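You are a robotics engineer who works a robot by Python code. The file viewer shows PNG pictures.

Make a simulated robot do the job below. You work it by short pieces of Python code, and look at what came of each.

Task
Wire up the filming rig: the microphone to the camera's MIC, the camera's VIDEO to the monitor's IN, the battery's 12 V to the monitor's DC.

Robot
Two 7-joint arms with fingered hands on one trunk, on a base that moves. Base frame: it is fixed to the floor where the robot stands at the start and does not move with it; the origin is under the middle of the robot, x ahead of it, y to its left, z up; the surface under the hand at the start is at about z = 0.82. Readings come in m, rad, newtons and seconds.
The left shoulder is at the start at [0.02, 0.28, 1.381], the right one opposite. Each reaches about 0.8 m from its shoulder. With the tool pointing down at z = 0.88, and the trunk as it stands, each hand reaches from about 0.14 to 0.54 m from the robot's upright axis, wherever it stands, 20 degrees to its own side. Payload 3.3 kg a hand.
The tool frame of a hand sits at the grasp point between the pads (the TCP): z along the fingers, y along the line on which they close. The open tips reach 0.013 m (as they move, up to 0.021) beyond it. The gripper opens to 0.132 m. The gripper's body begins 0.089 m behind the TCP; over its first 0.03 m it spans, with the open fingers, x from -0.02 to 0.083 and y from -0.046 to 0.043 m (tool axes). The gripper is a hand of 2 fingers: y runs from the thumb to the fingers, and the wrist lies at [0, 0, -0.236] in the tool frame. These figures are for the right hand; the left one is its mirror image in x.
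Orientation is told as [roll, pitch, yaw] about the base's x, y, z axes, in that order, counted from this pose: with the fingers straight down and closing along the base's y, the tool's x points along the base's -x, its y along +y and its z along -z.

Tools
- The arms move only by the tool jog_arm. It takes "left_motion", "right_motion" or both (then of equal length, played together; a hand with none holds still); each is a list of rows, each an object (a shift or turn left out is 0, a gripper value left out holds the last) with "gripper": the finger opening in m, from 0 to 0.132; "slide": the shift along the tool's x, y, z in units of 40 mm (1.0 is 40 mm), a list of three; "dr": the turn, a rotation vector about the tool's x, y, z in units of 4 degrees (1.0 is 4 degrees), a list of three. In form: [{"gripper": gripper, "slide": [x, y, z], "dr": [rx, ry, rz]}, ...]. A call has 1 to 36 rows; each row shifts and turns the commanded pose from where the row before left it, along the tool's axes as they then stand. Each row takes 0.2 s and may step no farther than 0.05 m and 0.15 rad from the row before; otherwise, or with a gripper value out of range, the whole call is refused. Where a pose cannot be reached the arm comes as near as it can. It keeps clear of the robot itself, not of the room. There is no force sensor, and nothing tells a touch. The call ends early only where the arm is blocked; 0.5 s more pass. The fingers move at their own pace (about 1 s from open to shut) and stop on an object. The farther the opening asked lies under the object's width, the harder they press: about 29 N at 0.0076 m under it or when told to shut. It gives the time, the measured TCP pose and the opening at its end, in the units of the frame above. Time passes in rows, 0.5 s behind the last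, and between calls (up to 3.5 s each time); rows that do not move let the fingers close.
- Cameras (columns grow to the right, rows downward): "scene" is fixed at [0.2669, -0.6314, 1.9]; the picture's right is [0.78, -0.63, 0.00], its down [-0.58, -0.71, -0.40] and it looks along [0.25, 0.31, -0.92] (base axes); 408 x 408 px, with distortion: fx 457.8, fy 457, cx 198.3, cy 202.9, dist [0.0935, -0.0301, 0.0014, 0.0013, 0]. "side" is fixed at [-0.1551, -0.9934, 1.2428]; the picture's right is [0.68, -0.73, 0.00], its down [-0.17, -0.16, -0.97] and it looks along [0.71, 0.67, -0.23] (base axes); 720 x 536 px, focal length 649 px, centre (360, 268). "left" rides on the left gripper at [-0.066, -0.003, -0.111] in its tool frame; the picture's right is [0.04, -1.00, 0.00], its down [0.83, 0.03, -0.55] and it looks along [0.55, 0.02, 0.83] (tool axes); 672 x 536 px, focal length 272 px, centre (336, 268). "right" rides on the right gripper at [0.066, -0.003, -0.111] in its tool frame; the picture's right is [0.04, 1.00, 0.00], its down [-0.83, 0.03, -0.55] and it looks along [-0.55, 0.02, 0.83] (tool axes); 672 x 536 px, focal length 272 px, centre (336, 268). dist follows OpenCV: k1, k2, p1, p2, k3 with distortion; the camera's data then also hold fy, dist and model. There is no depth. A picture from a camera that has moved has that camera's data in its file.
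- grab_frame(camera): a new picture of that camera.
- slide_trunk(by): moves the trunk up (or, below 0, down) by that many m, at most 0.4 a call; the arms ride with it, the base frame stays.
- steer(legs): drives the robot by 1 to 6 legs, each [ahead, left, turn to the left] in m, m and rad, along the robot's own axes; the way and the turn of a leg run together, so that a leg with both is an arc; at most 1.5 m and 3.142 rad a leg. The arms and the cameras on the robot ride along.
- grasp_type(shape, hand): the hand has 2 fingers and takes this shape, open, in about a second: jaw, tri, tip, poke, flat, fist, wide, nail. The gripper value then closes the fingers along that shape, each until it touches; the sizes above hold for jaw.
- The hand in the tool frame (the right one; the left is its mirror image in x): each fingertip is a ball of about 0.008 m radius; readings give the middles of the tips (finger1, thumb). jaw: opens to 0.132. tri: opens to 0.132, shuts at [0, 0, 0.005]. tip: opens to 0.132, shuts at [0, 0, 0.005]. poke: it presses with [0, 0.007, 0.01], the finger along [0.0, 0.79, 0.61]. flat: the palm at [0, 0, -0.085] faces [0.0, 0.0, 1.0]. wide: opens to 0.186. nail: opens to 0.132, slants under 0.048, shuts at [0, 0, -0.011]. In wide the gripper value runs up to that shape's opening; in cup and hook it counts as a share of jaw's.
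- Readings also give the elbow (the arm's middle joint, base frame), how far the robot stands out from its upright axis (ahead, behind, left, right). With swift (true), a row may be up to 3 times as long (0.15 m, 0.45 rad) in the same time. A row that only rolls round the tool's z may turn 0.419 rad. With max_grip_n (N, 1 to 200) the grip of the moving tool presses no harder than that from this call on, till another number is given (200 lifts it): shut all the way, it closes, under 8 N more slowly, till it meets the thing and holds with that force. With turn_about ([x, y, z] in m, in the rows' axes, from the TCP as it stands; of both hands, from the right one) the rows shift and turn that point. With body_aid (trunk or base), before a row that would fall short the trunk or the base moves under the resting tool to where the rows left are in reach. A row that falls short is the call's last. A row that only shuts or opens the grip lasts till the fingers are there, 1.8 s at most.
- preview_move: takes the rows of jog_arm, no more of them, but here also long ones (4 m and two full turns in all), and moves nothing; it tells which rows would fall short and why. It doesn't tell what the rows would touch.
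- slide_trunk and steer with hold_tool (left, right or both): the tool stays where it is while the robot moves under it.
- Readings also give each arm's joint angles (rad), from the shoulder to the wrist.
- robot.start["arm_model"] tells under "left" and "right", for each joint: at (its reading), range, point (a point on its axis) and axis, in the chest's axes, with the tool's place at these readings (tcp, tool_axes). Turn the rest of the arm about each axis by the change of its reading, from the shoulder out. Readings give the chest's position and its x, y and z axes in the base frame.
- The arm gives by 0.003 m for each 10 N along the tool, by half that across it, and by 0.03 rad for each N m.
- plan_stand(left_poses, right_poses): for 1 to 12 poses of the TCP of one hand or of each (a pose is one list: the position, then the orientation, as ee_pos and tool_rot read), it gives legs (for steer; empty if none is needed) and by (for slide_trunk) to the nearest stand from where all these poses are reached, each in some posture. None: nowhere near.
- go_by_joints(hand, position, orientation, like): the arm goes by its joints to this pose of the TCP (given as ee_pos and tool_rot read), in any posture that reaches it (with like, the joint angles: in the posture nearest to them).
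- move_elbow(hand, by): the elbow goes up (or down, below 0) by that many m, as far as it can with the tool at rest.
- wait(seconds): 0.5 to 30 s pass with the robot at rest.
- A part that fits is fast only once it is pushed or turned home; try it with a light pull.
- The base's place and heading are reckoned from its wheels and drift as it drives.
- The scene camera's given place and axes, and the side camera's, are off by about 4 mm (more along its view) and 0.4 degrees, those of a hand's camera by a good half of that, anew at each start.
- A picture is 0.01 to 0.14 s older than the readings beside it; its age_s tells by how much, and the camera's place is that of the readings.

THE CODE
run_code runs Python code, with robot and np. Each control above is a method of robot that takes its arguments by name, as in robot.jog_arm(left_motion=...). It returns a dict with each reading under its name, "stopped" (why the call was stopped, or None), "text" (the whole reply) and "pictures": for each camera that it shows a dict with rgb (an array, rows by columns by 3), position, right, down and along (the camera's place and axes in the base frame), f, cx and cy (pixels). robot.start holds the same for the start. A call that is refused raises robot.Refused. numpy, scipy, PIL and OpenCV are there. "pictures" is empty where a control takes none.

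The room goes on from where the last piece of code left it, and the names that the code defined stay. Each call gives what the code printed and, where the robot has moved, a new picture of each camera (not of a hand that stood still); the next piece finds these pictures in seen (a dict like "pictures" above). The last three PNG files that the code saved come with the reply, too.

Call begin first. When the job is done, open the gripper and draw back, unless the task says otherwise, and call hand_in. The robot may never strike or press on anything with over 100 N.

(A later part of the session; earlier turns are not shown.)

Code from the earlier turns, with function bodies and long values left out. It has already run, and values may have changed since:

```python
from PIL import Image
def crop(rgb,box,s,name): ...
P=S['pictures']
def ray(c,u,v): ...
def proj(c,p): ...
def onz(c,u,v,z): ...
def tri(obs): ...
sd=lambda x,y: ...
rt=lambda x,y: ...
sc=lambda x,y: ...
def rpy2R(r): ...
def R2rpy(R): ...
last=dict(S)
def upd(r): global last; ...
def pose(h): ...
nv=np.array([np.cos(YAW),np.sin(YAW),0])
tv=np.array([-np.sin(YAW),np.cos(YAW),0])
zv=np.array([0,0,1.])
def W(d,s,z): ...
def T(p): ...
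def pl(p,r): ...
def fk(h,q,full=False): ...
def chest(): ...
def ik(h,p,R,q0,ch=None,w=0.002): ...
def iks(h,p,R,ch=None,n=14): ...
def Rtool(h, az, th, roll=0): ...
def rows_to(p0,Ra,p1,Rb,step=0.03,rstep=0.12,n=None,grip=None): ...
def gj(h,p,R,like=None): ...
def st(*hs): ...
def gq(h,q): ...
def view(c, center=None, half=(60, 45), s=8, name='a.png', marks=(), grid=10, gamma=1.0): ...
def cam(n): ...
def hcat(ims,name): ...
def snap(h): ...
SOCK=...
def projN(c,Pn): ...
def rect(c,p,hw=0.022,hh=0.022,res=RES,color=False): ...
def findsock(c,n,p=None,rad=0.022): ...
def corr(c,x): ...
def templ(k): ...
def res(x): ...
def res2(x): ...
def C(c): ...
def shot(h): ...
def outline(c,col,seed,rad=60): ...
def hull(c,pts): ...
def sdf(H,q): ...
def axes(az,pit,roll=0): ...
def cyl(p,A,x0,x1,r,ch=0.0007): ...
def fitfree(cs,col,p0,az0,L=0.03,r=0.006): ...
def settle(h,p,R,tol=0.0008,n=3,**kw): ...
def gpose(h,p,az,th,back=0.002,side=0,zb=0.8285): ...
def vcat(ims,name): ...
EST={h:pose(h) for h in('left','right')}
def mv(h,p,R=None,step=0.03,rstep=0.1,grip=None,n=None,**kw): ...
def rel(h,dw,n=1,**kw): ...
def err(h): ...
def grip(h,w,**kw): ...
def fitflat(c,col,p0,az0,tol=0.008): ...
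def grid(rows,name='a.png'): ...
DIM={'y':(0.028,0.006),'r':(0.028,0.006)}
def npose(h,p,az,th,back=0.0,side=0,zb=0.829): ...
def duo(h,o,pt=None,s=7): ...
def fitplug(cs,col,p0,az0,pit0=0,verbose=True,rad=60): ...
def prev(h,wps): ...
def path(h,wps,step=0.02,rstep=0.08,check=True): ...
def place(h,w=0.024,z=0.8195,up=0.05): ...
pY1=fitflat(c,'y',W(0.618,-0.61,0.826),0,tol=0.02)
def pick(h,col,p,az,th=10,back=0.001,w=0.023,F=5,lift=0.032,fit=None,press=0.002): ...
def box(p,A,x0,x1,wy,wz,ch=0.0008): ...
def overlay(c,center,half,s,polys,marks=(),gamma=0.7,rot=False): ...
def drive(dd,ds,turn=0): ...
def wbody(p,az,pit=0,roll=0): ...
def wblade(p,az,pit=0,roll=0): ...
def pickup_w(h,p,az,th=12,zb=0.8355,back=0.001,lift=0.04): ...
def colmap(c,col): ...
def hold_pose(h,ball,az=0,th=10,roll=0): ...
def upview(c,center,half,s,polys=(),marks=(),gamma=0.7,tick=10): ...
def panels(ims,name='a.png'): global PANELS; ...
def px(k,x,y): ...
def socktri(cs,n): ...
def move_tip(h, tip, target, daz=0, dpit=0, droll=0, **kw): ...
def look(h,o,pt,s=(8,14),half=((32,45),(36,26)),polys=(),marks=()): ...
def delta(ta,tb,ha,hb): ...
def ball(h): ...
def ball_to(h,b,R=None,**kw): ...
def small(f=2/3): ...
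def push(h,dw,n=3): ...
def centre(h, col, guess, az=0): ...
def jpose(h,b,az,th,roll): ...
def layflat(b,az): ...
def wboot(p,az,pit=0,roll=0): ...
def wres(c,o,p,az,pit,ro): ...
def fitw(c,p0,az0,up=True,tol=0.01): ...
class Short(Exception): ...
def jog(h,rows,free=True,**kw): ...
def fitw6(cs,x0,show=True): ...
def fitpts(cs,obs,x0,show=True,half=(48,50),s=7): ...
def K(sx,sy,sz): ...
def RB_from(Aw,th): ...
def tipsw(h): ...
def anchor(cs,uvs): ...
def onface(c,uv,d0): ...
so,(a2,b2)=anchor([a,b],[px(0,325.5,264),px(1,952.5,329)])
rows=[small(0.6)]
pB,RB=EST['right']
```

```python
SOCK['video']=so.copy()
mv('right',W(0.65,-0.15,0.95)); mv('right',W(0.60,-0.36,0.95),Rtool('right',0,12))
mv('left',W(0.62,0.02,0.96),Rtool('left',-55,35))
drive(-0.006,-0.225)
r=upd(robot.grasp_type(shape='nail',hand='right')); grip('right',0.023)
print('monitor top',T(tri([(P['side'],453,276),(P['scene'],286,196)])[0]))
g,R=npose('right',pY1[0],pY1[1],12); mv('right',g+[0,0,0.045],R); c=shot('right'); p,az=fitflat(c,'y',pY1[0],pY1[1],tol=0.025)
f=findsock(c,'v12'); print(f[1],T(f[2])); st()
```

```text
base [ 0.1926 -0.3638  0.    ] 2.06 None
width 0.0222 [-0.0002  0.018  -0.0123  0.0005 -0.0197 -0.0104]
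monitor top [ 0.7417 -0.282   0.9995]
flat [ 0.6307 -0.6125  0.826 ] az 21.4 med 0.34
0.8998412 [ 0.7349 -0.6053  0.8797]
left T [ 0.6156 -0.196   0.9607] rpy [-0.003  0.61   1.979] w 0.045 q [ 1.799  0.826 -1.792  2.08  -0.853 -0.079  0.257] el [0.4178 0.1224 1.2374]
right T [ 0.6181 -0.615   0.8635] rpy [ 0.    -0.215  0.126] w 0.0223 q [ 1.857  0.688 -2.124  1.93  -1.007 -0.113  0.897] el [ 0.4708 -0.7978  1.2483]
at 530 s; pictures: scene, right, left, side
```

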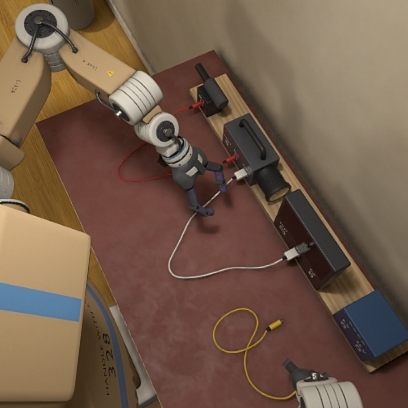

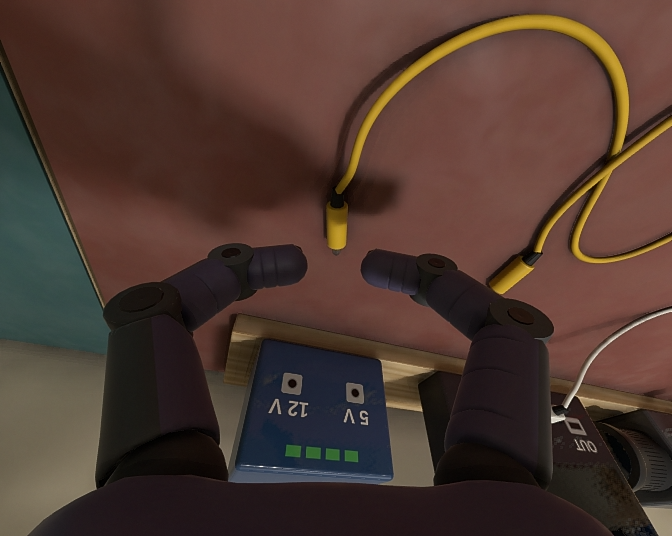

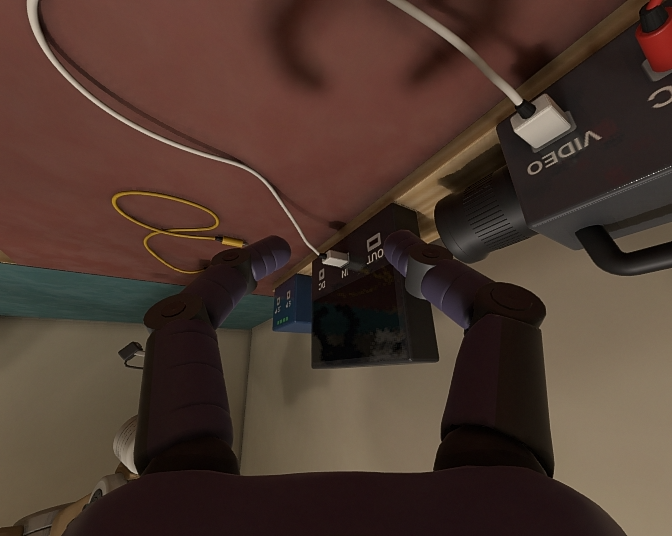

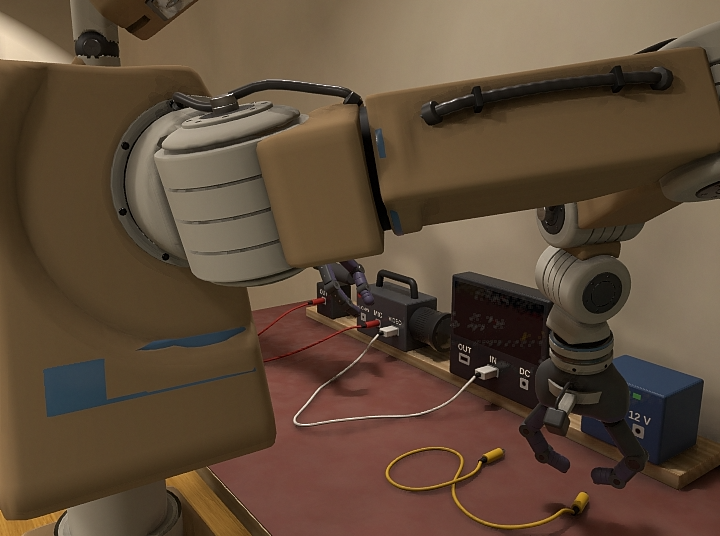

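```python
pick('right','y',p,az,th=12,back=0.0025)
assert last['right_gripper_width']>0.004
for n in ('v12','v5','DC'): SOCK[n]=SOCK[n]+0.008*nv+0.004*tv
s0=SOCK['v12']
path('right',[hold_pose('right',W(0.64,-0.61,0.882),0,12),hold_pose('right',s0-0.055*nv+[0,0,0.003],0,12)])
wl=[(W(0.64,-0.36,0.95),Rtool('left',-68,45)),(W(0.668,-0.485,0.893),Rtool('left',-73,50))]
path('left',wl,step=0.03,rstep=0.1,check=False); upd(robot.wait(seconds=1))
a,b=look('right','left',s0-0.016*nv,s=(7,12),half=((32,50),(42,30))); so=socktri([a,b],'v12'); s5=socktri([a,b],'v5'); st()
```

```text
flat [ 0.6318 -0.6114  0.826 ] az 22.4 med 0.41
err [0.0004 0.0008 0.0008]
width 0.0092 [ 0.0008  0.012  -0.0111  0.     -0.0141 -0.0105]
lifted 0.0082
[ 0.6438 -0.6107  0.8715] 0.0083
[ 0.6911 -0.6066  0.8672] 0.0083
[ 0.6397 -0.3627  0.95  ] 0.045
[ 0.6688 -0.4861  0.8903] 0.045
w 0.0083 err [ 0.0018 -0.0012  0.0006]
scores [0.95, 0.88]
socket [ 0.7457 -0.6011  0.8755] [array([0.1, 1.3]), array([-0.4, -0.7])]
scores [0.93, 0.24]
socket [ 0.7341 -0.5537  0.8808] [array([-0.1, -0.4]), array([0.1, 0.2])]
left T [ 0.6689 -0.4859  0.8903] rpy [0.003 0.875 1.663] w 0.045 q [ 1.415  0.01  -1.794  1.194 -0.428  0.031 -0.141] el [ 0.497  -0.0951  1.1465]
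right T [ 0.6924 -0.6081  0.868 ] rpy [-0.003 -0.211 -0.205] w 0.0083 q [ 1.801  0.482 -2.098  1.539 -1.051  0.003  1.094] el [ 0.4962 -0.7465  1.2501]
at 543 s; pictures: scene, right, left, side, a.png
```

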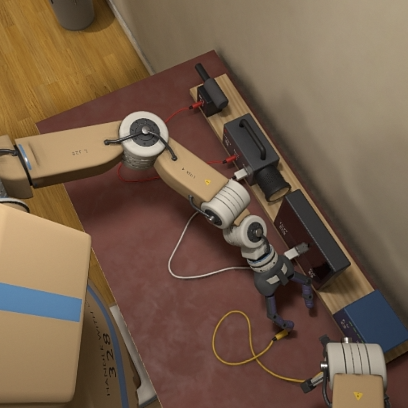

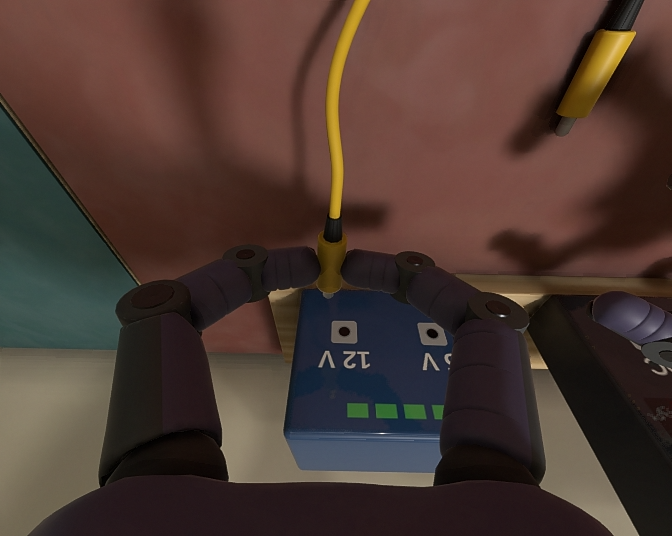

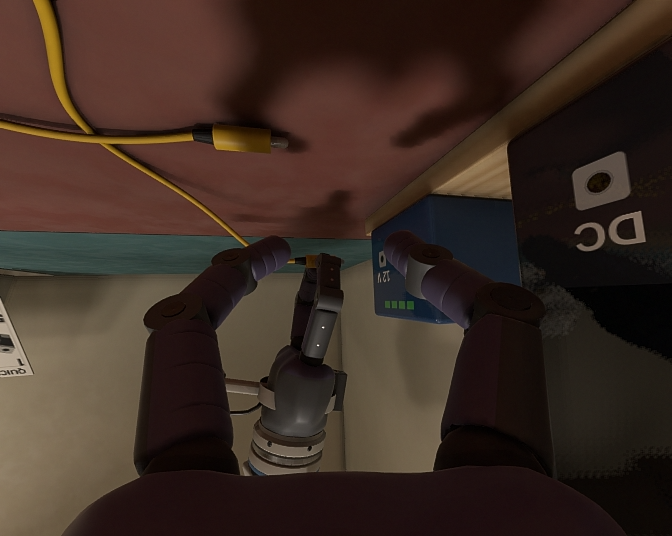

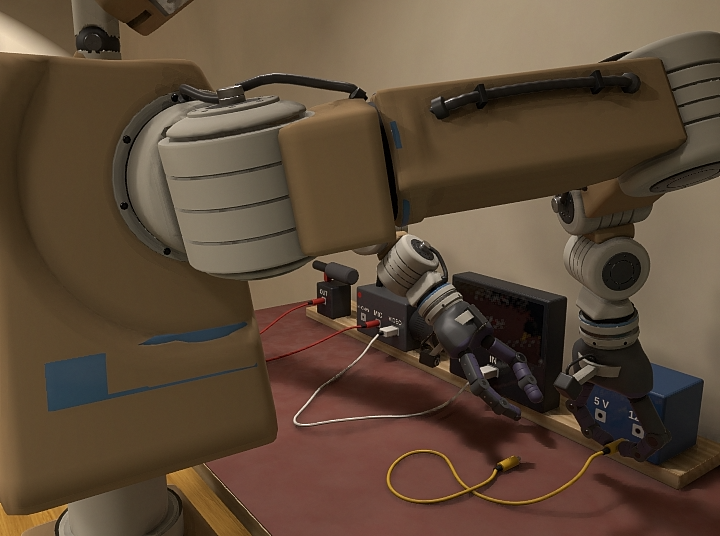

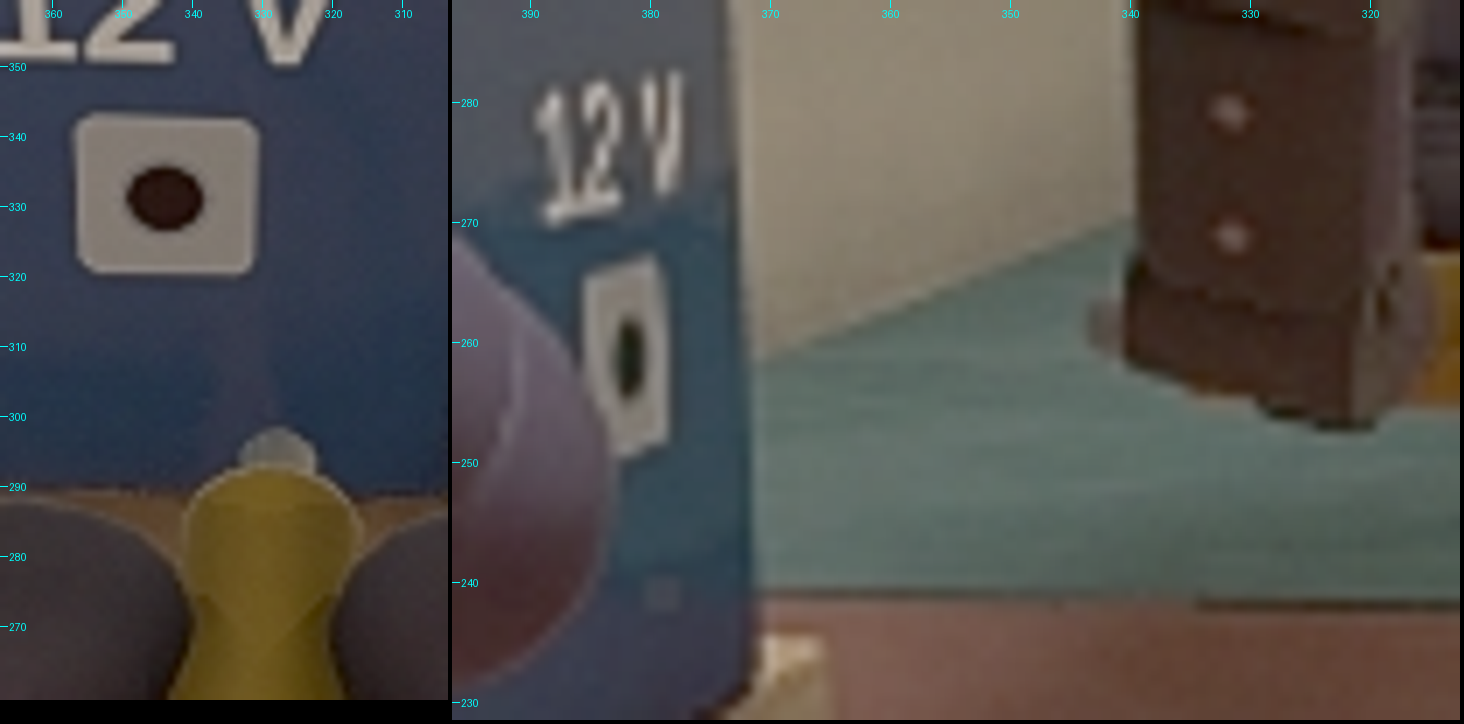

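```python
n2=axes(np.radians(1.3),0)[:,0]; t2=axes(np.radians(1.3),0)[:,1]
dl,so=delta(px(0,278,445),px(1,1088,330),px(0,165,198),px(1,630,358))
move_tip('right',so-dl,so-0.010*n2,daz=2.8,step=0.006,free=False); upd(robot.wait(seconds=1.2))
a,b=look('right','left',so-0.012*nv,s=(8,13),half=((32,45),(38,28)))
```

```text
tip [ 0.7104 -0.6113  0.8768] [array([0. , 0.6]), array([-0.2, -0.3])] hole [ 0.7455 -0.6011  0.8755] [array([0.1, 1.3]), array([-0.5, -0.7])] delta [ 0.0351  0.0102 -0.0013]
w 0.0083 err [ 0.0006 -0.0012  0.0019]
at 546 s; pictures: scene, right, side, a.png
```

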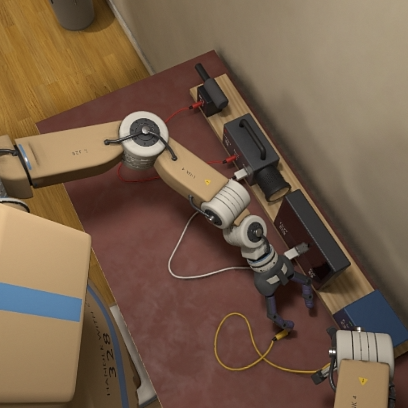

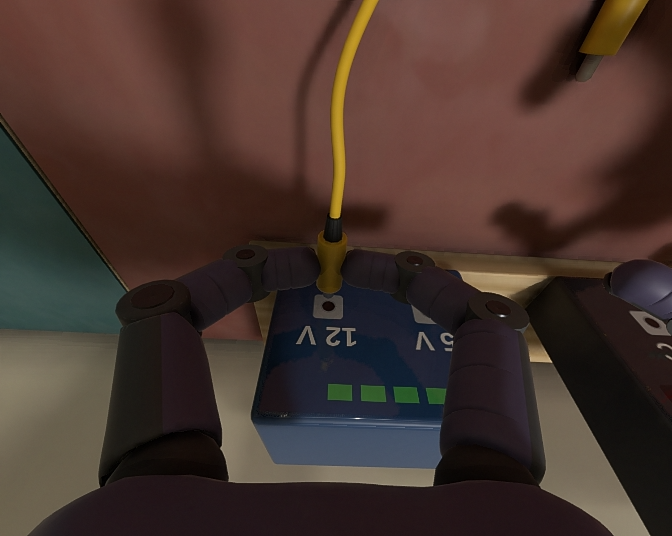

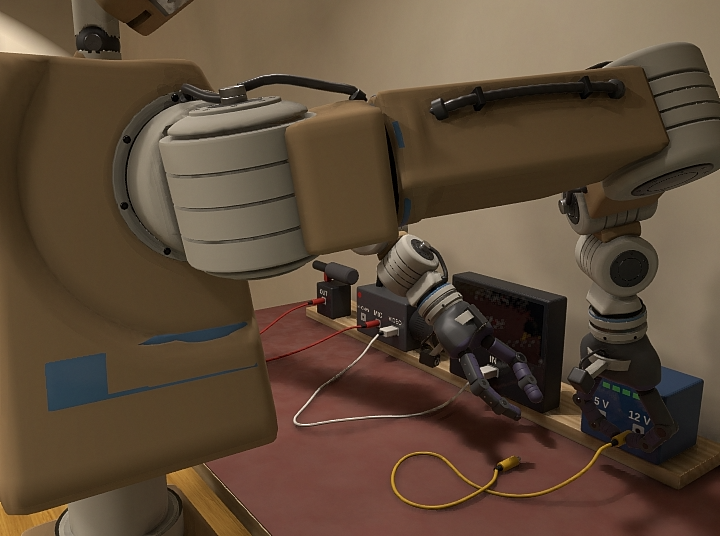

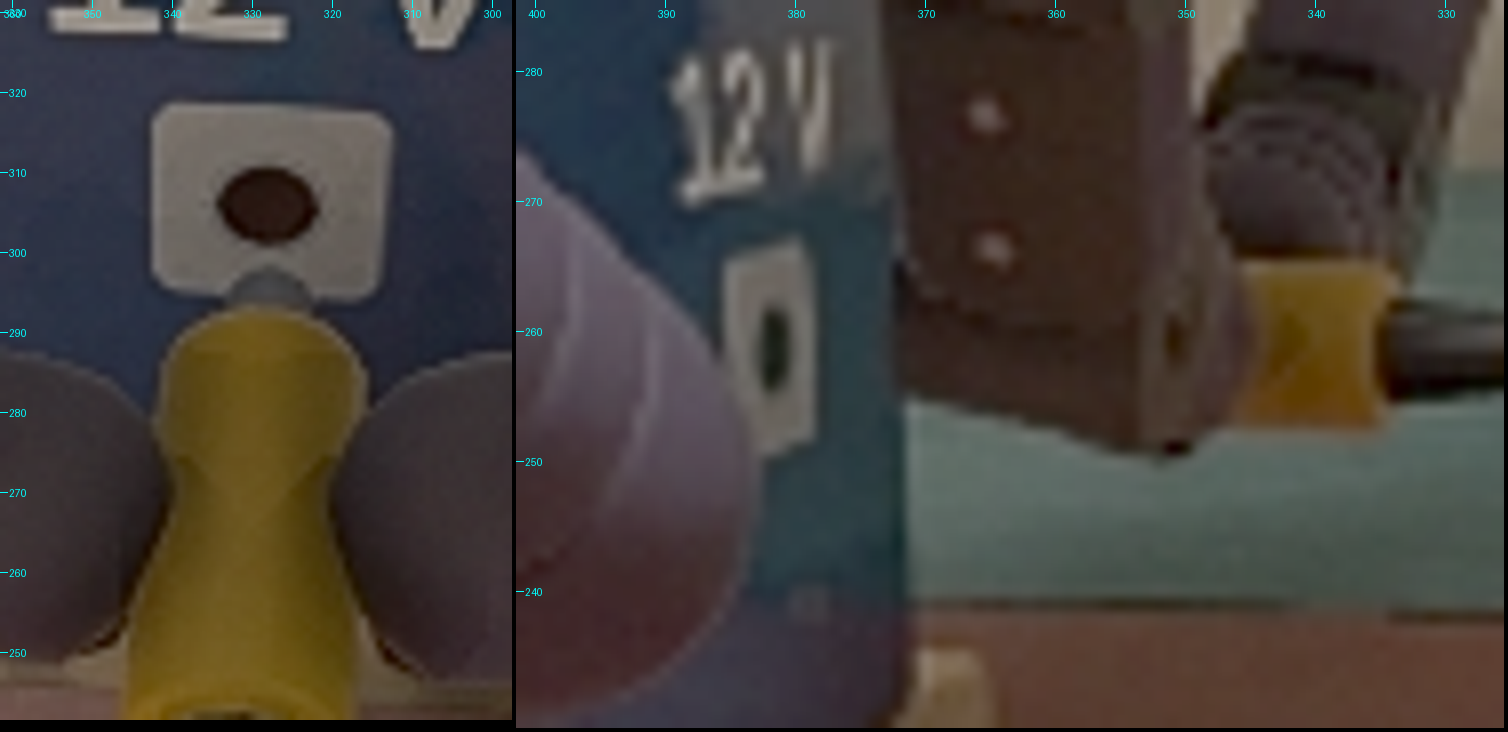

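```python
rel('right',0.007*n2,n=3,free=False); upd(robot.wait(seconds=1))
a,b=look('right','left',so-0.012*nv,s=(8,13),half=((32,45),(38,28)))
```

```text
w 0.0083 err [ 0.0003 -0.0016  0.0001]
at 548 s; pictures: scene, right, side, a.png
```

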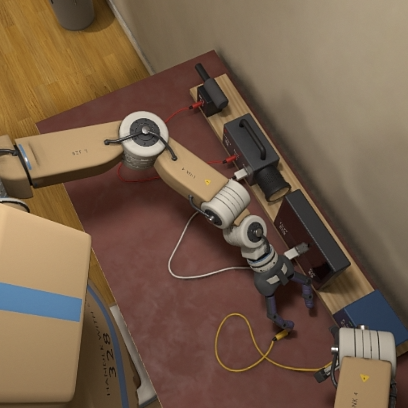

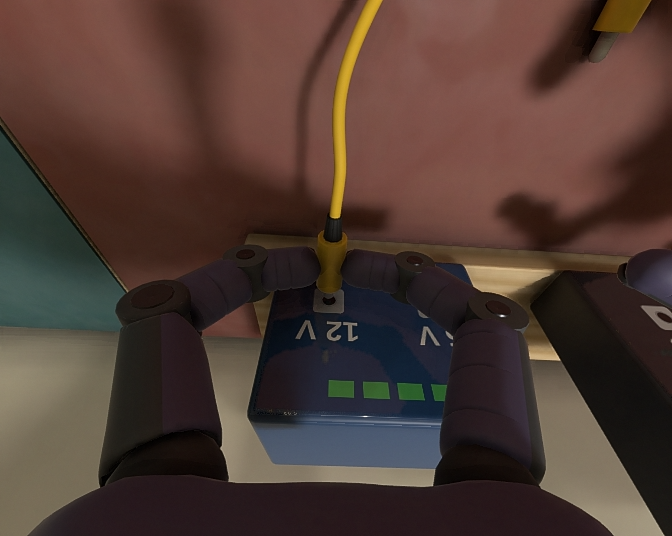

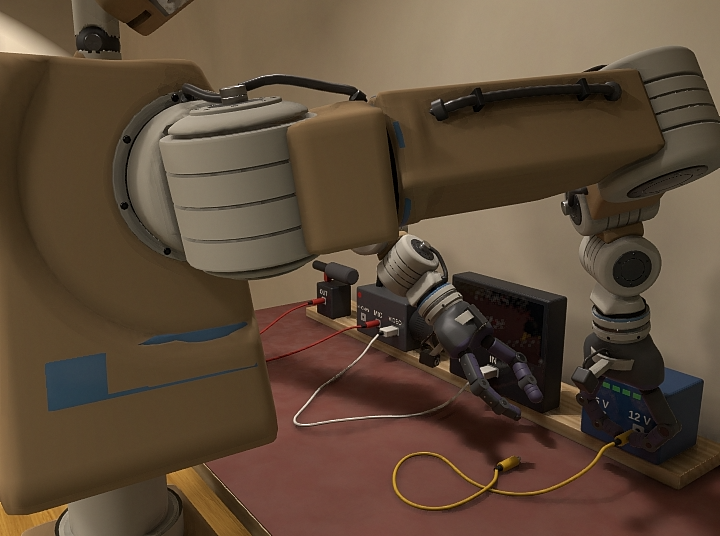

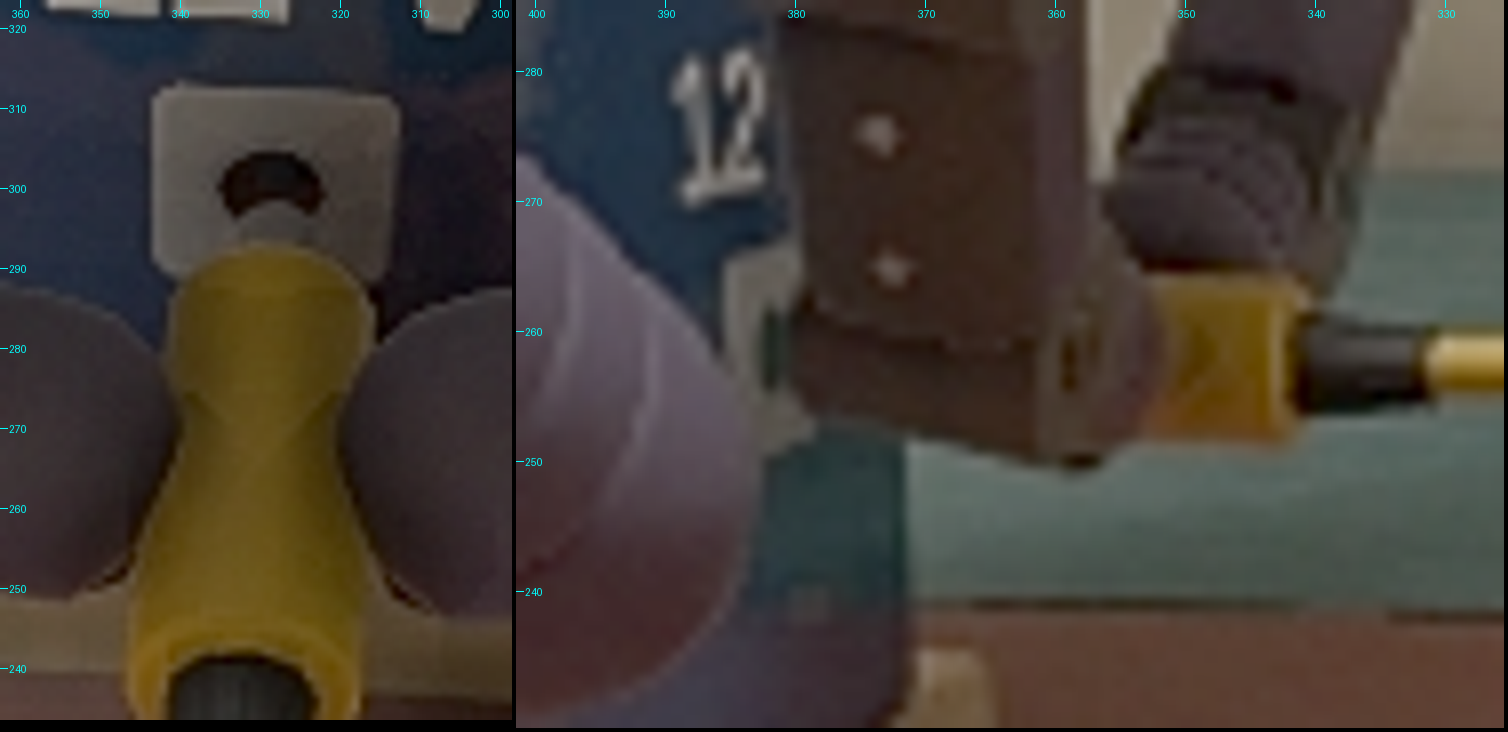

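```python
rel('right',0.001*n2+[0,0,0.0009],free=False); upd(robot.wait(seconds=0.7)); rel('right',0.006*n2,n=3,free=False)
a,b=look('right','left',so-0.012*nv,s=(8,13),half=((32,45),(38,28))); rows=[small(0.6)]
grip('right',0.0,max_grip_n=14); rel('right',0.004*n2+[0,0,0.0007],n=3,free=False); grip('right',0.0,max_grip_n=4)
a,b=look('right','left',so-0.012*nv,s=(8,13),half=((32,45),(38,28))); rows.append(small(0.6)); grid(rows)
```

```text
w 0.0018 err [-0.0008 -0.0005  0.0013]
width 0.0001 [-0.0003  0.0042 -0.0118 -0.0002 -0.0078 -0.0122]
width 0.0001 [-0.0003  0.0042 -0.0118 -0.0005 -0.0079 -0.0123]
w 0.0001 err [ 0.001  -0.0019  0.0007]
at 553 s; pictures: scene, right, side, a.png
```

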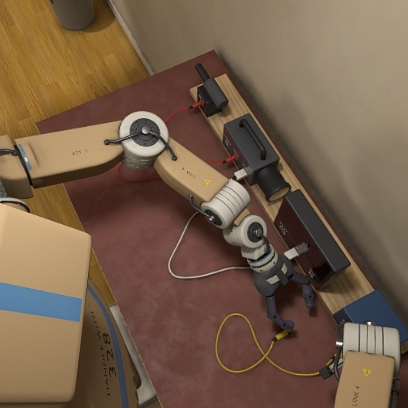

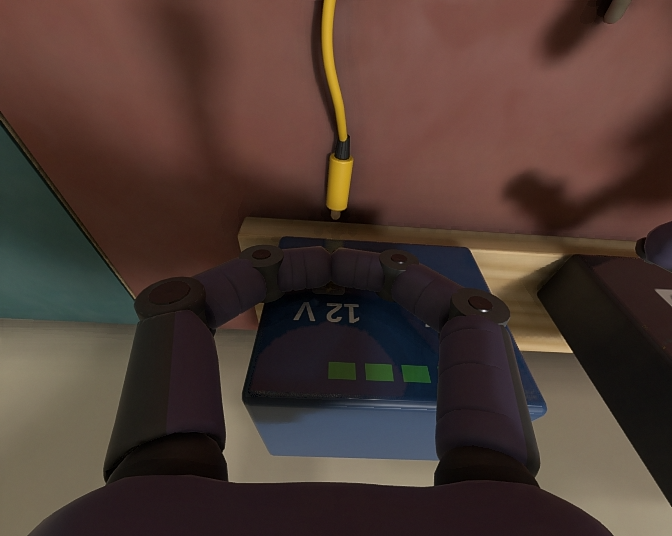

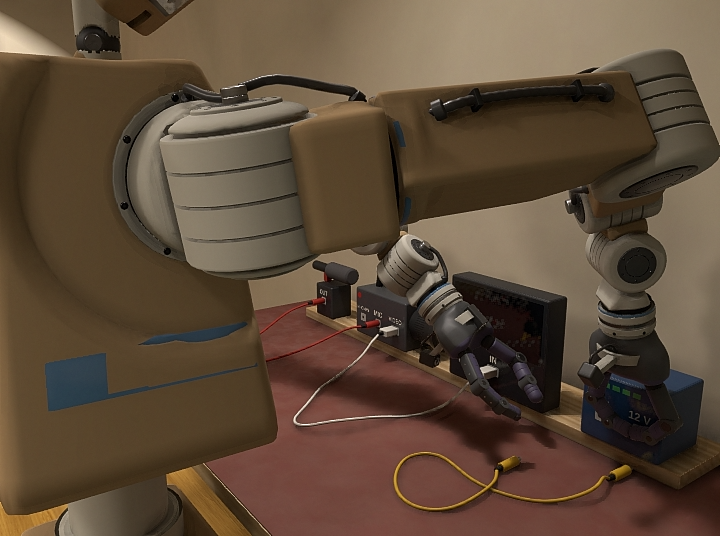

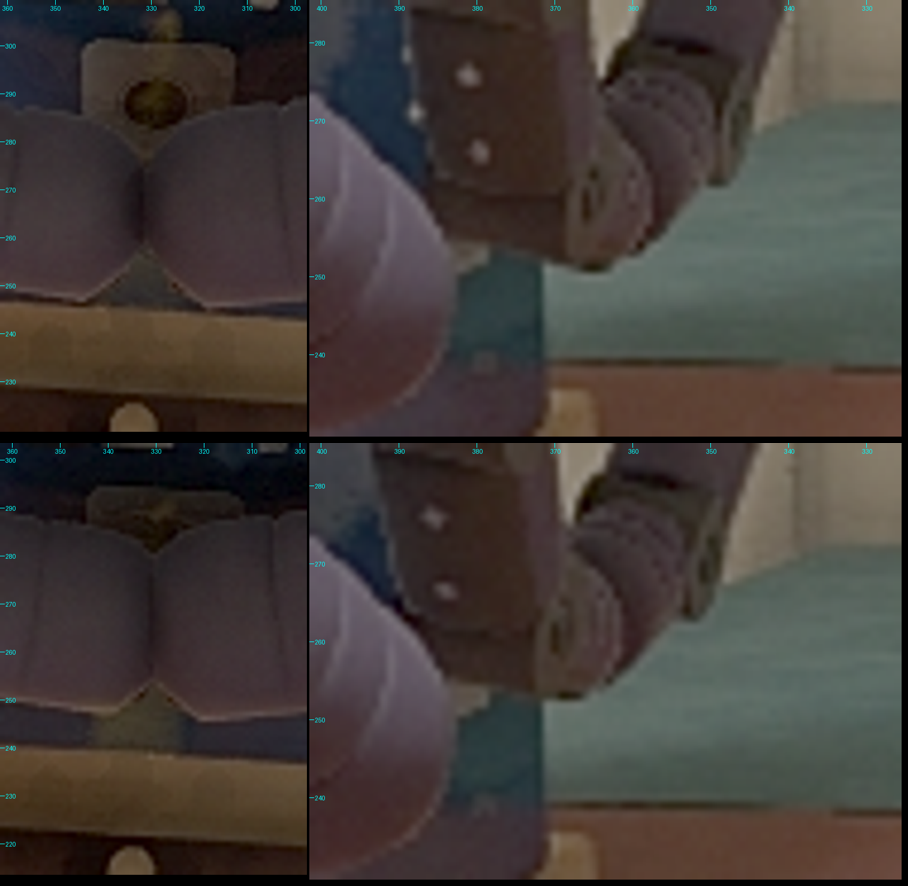

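```python
import inspect
st()
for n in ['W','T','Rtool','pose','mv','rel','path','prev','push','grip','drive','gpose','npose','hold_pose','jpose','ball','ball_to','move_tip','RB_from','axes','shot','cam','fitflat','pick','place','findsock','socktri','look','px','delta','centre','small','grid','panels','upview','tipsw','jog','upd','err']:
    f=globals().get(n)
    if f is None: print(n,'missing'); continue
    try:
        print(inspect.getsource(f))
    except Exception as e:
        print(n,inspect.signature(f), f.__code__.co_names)
```

```text
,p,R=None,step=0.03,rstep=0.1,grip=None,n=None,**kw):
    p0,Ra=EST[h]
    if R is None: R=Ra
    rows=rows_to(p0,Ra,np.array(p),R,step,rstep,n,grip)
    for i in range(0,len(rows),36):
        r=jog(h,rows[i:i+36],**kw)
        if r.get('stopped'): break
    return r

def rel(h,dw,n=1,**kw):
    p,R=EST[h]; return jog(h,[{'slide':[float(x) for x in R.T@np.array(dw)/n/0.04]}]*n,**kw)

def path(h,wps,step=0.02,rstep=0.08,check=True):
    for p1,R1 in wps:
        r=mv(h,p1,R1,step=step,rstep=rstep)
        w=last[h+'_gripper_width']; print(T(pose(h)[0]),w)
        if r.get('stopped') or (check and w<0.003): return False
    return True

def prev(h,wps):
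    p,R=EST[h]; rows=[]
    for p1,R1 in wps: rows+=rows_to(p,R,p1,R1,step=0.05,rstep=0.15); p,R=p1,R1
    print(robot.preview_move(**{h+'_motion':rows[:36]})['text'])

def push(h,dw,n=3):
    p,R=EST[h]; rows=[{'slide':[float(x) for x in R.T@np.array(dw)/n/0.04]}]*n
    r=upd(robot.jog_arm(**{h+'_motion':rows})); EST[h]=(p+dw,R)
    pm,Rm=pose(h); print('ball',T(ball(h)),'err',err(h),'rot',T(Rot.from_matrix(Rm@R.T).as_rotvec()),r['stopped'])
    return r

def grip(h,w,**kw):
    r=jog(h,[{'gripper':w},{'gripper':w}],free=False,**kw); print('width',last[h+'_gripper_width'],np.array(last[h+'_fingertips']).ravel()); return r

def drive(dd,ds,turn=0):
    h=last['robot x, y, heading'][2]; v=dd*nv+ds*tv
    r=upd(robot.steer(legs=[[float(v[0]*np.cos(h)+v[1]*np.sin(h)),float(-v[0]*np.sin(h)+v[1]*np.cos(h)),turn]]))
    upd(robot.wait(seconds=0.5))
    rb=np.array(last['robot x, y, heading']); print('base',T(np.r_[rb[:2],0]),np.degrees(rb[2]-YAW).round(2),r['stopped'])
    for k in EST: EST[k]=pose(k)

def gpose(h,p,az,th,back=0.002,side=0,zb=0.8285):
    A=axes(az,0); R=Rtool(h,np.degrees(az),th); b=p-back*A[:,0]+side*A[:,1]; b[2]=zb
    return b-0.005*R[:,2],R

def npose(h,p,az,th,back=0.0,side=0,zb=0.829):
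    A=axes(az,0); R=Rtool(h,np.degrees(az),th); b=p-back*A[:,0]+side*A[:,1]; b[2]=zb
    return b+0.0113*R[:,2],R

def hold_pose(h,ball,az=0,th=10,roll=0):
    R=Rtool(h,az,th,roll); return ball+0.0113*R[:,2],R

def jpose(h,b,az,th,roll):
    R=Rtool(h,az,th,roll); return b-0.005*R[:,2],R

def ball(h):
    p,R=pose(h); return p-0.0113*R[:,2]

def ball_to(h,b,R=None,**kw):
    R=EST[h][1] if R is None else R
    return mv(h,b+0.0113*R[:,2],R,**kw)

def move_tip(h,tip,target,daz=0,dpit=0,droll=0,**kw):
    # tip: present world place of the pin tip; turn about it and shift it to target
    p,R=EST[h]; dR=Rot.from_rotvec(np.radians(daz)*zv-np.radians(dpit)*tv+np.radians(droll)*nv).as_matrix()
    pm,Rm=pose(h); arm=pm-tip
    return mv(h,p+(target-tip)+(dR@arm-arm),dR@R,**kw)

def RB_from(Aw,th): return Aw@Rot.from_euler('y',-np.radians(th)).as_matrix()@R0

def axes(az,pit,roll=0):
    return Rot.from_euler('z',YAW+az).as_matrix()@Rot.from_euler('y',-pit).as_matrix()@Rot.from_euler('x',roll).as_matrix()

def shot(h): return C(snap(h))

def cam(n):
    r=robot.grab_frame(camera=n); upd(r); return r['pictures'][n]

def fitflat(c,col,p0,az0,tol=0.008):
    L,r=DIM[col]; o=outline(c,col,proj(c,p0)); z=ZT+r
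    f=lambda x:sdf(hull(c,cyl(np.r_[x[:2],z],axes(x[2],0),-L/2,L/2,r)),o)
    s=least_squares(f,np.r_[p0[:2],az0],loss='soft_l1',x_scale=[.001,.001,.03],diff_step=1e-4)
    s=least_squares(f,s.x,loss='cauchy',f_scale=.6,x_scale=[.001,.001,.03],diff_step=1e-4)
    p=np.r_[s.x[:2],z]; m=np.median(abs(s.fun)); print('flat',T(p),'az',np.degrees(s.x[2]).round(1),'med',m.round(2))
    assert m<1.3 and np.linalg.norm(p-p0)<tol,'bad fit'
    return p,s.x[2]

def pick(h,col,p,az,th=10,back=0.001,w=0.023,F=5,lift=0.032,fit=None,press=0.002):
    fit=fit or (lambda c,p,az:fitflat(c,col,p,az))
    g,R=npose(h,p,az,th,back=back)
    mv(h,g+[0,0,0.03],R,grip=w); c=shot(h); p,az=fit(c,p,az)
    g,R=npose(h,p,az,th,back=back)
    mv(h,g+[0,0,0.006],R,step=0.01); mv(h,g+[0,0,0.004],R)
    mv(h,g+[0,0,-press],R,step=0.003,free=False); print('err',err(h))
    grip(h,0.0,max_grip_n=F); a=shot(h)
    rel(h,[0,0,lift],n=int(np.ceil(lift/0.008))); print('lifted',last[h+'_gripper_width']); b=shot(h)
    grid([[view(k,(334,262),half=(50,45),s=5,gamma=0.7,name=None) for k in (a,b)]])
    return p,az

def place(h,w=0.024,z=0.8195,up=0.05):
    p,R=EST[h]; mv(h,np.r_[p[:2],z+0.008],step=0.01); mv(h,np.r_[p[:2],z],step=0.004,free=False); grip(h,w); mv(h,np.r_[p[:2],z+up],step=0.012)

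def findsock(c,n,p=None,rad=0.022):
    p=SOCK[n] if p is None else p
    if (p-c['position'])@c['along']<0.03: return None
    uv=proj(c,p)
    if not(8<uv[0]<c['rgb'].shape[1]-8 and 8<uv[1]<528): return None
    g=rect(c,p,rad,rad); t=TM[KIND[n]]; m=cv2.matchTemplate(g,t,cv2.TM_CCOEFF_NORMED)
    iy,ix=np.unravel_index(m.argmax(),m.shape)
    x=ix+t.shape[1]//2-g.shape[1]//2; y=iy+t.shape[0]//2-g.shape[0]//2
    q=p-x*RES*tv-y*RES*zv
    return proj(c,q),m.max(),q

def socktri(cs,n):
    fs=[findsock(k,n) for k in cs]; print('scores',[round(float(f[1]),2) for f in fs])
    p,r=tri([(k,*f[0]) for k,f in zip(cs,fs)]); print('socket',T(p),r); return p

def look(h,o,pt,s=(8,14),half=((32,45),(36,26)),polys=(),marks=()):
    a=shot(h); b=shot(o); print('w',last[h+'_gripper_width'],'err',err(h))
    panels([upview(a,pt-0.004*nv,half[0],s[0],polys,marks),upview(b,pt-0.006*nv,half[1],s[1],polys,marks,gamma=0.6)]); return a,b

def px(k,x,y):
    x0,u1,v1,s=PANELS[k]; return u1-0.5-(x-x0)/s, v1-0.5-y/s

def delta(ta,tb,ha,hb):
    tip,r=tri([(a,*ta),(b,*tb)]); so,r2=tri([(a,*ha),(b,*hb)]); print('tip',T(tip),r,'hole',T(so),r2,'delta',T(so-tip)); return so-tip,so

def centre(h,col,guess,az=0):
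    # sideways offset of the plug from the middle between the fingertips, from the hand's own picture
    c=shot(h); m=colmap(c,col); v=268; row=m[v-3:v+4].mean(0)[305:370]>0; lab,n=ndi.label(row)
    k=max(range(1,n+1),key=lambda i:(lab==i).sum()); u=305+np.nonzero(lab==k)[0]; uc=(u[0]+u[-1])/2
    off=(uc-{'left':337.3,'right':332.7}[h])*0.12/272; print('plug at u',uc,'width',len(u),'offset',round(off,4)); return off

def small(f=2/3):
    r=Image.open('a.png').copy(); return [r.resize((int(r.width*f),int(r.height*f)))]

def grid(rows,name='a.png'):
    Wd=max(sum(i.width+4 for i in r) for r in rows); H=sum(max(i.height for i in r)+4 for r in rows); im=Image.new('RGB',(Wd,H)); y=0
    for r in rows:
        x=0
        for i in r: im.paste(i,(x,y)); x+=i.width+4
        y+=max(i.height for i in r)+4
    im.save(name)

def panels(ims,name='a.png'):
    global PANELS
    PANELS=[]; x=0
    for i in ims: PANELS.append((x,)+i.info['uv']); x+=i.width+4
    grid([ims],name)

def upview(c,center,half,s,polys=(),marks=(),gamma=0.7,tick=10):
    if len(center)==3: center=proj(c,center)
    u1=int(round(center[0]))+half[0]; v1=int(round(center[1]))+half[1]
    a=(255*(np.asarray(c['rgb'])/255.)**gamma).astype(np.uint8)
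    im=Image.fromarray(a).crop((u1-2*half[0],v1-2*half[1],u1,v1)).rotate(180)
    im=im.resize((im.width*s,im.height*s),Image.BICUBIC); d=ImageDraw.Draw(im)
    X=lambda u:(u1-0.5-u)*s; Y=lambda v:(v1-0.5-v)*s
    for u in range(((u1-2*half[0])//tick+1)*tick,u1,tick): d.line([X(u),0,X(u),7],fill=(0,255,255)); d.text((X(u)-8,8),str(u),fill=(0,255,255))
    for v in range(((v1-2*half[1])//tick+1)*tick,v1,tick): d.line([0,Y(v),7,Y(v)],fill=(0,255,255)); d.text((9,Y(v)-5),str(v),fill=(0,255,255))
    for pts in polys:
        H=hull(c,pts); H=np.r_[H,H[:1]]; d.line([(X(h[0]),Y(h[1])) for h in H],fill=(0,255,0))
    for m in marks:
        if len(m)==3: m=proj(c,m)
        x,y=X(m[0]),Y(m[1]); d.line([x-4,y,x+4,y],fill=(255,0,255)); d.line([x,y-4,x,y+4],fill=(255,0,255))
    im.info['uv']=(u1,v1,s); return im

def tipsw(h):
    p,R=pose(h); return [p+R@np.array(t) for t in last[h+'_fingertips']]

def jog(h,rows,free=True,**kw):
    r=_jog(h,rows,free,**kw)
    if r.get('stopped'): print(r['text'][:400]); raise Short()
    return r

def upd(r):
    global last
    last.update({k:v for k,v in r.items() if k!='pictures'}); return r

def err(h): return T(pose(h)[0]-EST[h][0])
at 553 s; pictures: none, as the robot has not moved
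```

```python
st()
rel('right',-0.03*nv+0.01*zv,n=2)
rel('right',-0.03*nv+0.04*zv,n=3)
st()
```

```text
left T [ 0.6689 -0.4859  0.8903] rpy [0.003 0.875 1.663] w 0.045 q [ 1.415  0.01  -1.794  1.194 -0.428  0.031 -0.141] el [ 0.497  -0.0951  1.1465]
right T [ 0.7345 -0.5993  0.8683] rpy [-0.003 -0.212 -0.16 ] w 0.0001 q [ 1.766  0.36  -2.117  1.25  -1.023  0.129  0.925] el [ 0.5081 -0.7119  1.2382]
left T [ 0.6688 -0.486   0.8901] rpy [0.003 0.875 1.663] w 0.045 q [ 1.41   0.007 -1.796  1.187 -0.426  0.035 -0.145] el [ 0.4935 -0.0969  1.1472]
right T [ 0.6745 -0.5981  0.9194] rpy [-0.001 -0.212 -0.16 ] w 0.0001 q [ 1.916  0.513 -2.047  1.672 -1.14   0.049  1.136] el [ 0.4885 -0.7544  1.2777]
at 555 s; pictures: scene, right, side
```

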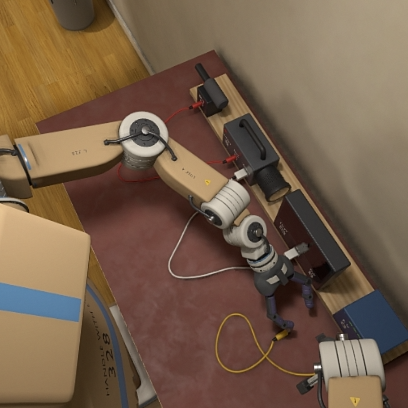

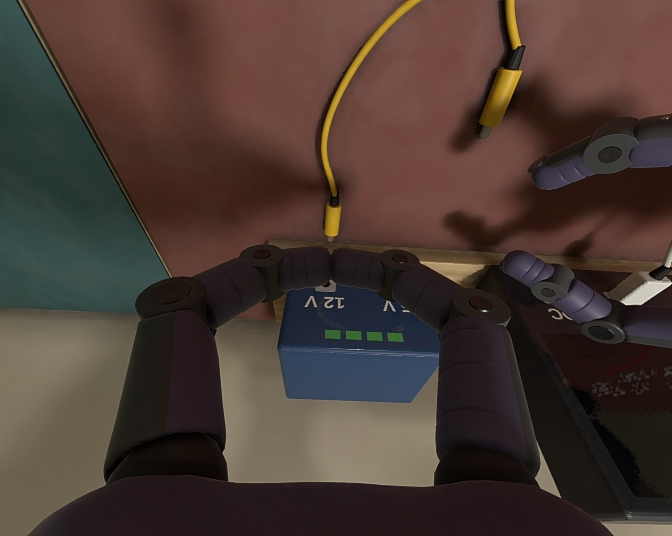

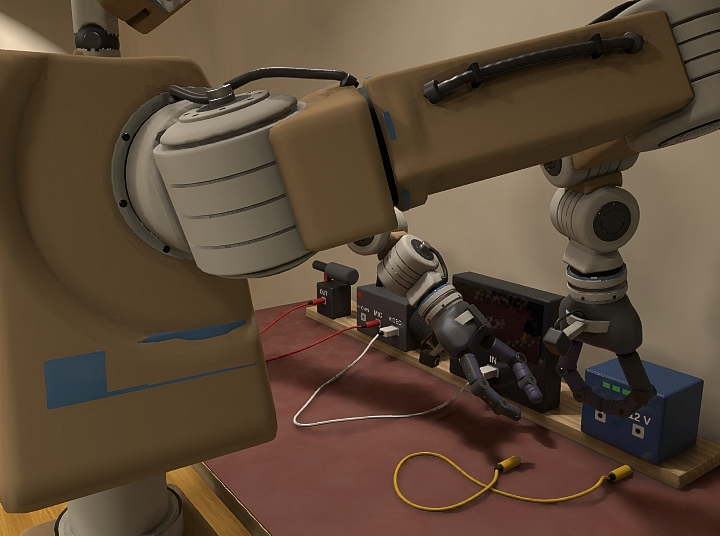

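```python
c=shot('right'); cl=shot('left'); cs=cam('side')
def onplane(c,u,v,z):
    r=np.array(c['along'])+np.array(c['right'])*(u-c['cx'])/c['f']+np.array(c['down'])*(v-c['cy'])/c['f']
    p=np.array(c['position']); return p+r*(z-p[2])/r[2]
p1=onplane(c,332,220,0.826); p2=onplane(c,501,97,0.826); print(T(p1),T(p2))
for p in (p1,p2):
    try: print(fitflat(c,'y',p,0.0,0.02))
    except Exception as e: print('fail',e)
grid([[view(c,(332,220),half=(40,45),s=5,gamma=0.7,name=None),view(c,(501,97),half=(50,55),s=4,gamma=0.7,name=None)],[view(cs,(560,470),half=(100,50),s=4,gamma=0.7,name=None)]])
Image.fromarray(np.asarray(cl['rgb'])).save('b.png')
print(DIM)
```

```text
[ 0.7225 -0.6008  0.826 ] [ 0.625 -0.508  0.826]
flat [ 0.7221 -0.6008  0.826 ] az 0.5 med 0.48
(array([ 0.584 , -0.7358,  0.826 ]), np.float64(0.008295449574380354))
flat [ 0.6256 -0.5095  0.826 ] az 2.0 med 0.45
(array([ 0.5082, -0.6267,  0.826 ]), np.float64(0.03542791242502813))
{'y': (0.028, 0.006), 'r': (0.028, 0.006)}
at 555 s; pictures: a.png, b.png
```

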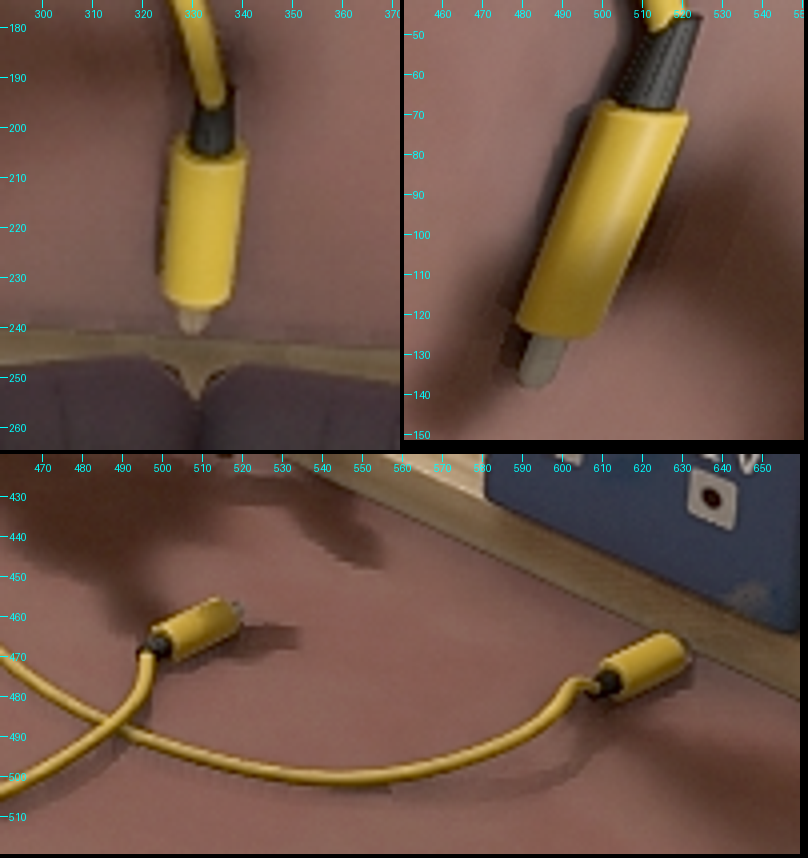

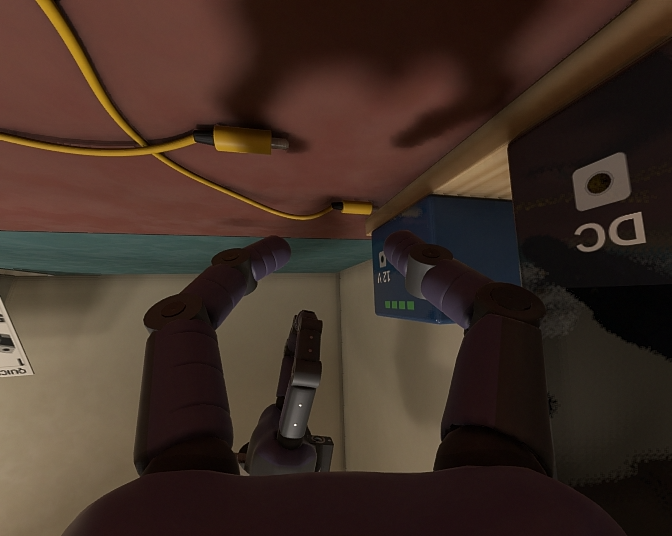

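```python
grid([[view(cl,(352,208),half=(40,22),s=10,gamma=0.6,name=None)],[view(cl,(243,140),half=(66,30),s=6,gamma=0.6,name=None)]])
print(tri([(c,331.5,220),(cl,358,208.5)]))
q,r=tri([(c,331.5,220),(cl,358,208.5)]); print(T(q),r)
q,r=tri([(c,500,97),(cl,243,140)]); print(T(q),r)
# board's foot line in right picture
for uv in [(300,240),(360,242),(440,248)]:
    print(T(onplane(c,*uv,0.82)))
```

```text
(array([ 0.5849, -0.7363,  0.8268]), [array([0.1, 1.2]), array([-0.9, -0.6])])
[ 0.7231 -0.6012  0.8268] [array([0.1, 1.2]), array([-0.9, -0.6])]
[ 0.6249 -0.5085  0.8259] [array([ 0.3, -0.5]), array([0.4, 0.1])]
[ 0.7517 -0.6281  0.82  ]
[ 0.7488 -0.5732  0.82  ]
[ 0.7488 -0.4979  0.82  ]
at 555 s; pictures: a.png
```

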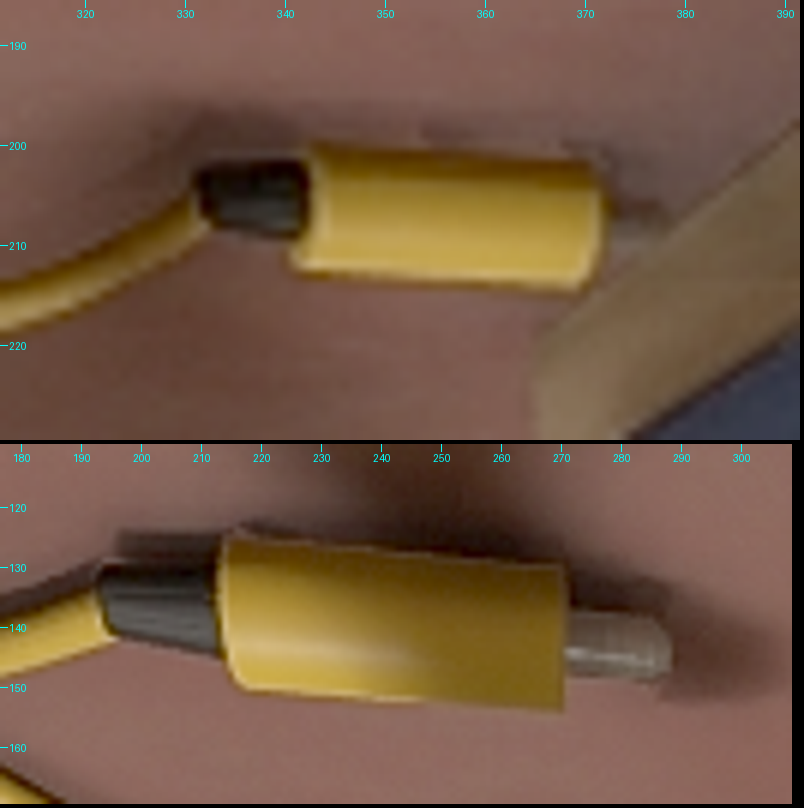

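```python
p,R=pose('left'); mv('left',W(0.62,-0.46,0.97),R)
mv('right',W(0.65,-0.62,0.97))
drive(-0.004,-0.15)
st()
print(last['robot x, y, heading'], [k for k in last.keys()])
```

```text
base [ 0.1904 -0.4731  0.    ] 1.89 stopped in leg 1: the robot was blocked (the scanner: something stands in the base's way); the commanded pose is now the measured one
left T [ 0.6163 -0.5726  0.9706] rpy [0.003 0.875 1.662] w 0.045 q [ 1.59   0.188 -1.717  1.646 -0.552 -0.126  0.082] el [ 0.4939 -0.1556  1.1991]
right T [ 0.6468 -0.7314  0.9693] rpy [-0.003 -0.21  -0.16 ] w 0.0001 q [ 2.058  0.621 -2.011  1.824 -1.239  0.122  1.168] el [ 0.4589 -0.895   1.3067]
[0.0896, -0.502, -0.173] ['stopped', 'text', 'clock', 'left_ee_pos', 'left_tool_rot', 'left_gripper_width', 'left_shape', 'left_fingertips', 'left_joint angles', 'left_elbow', 'right_ee_pos', 'right_tool_rot', 'right_gripper_width', 'right_shape', 'right_fingertips', 'right_joint angles', 'right_elbow', 'trunk travel left (down, up)', 'robot x, y, heading', 'stands out', 'chest position', 'chest axes', 'pictures', 'arm_model', "left joints allow a turn about the tool's z of", 'taken', "right joints allow a turn about the tool's z of", 'right hand out of reach, approached as far as the arm can', 'left hand out of reach, approached as far as the arm can', 'stopped in leg 1']
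at 564 s; pictures: scene, right, left, side
```

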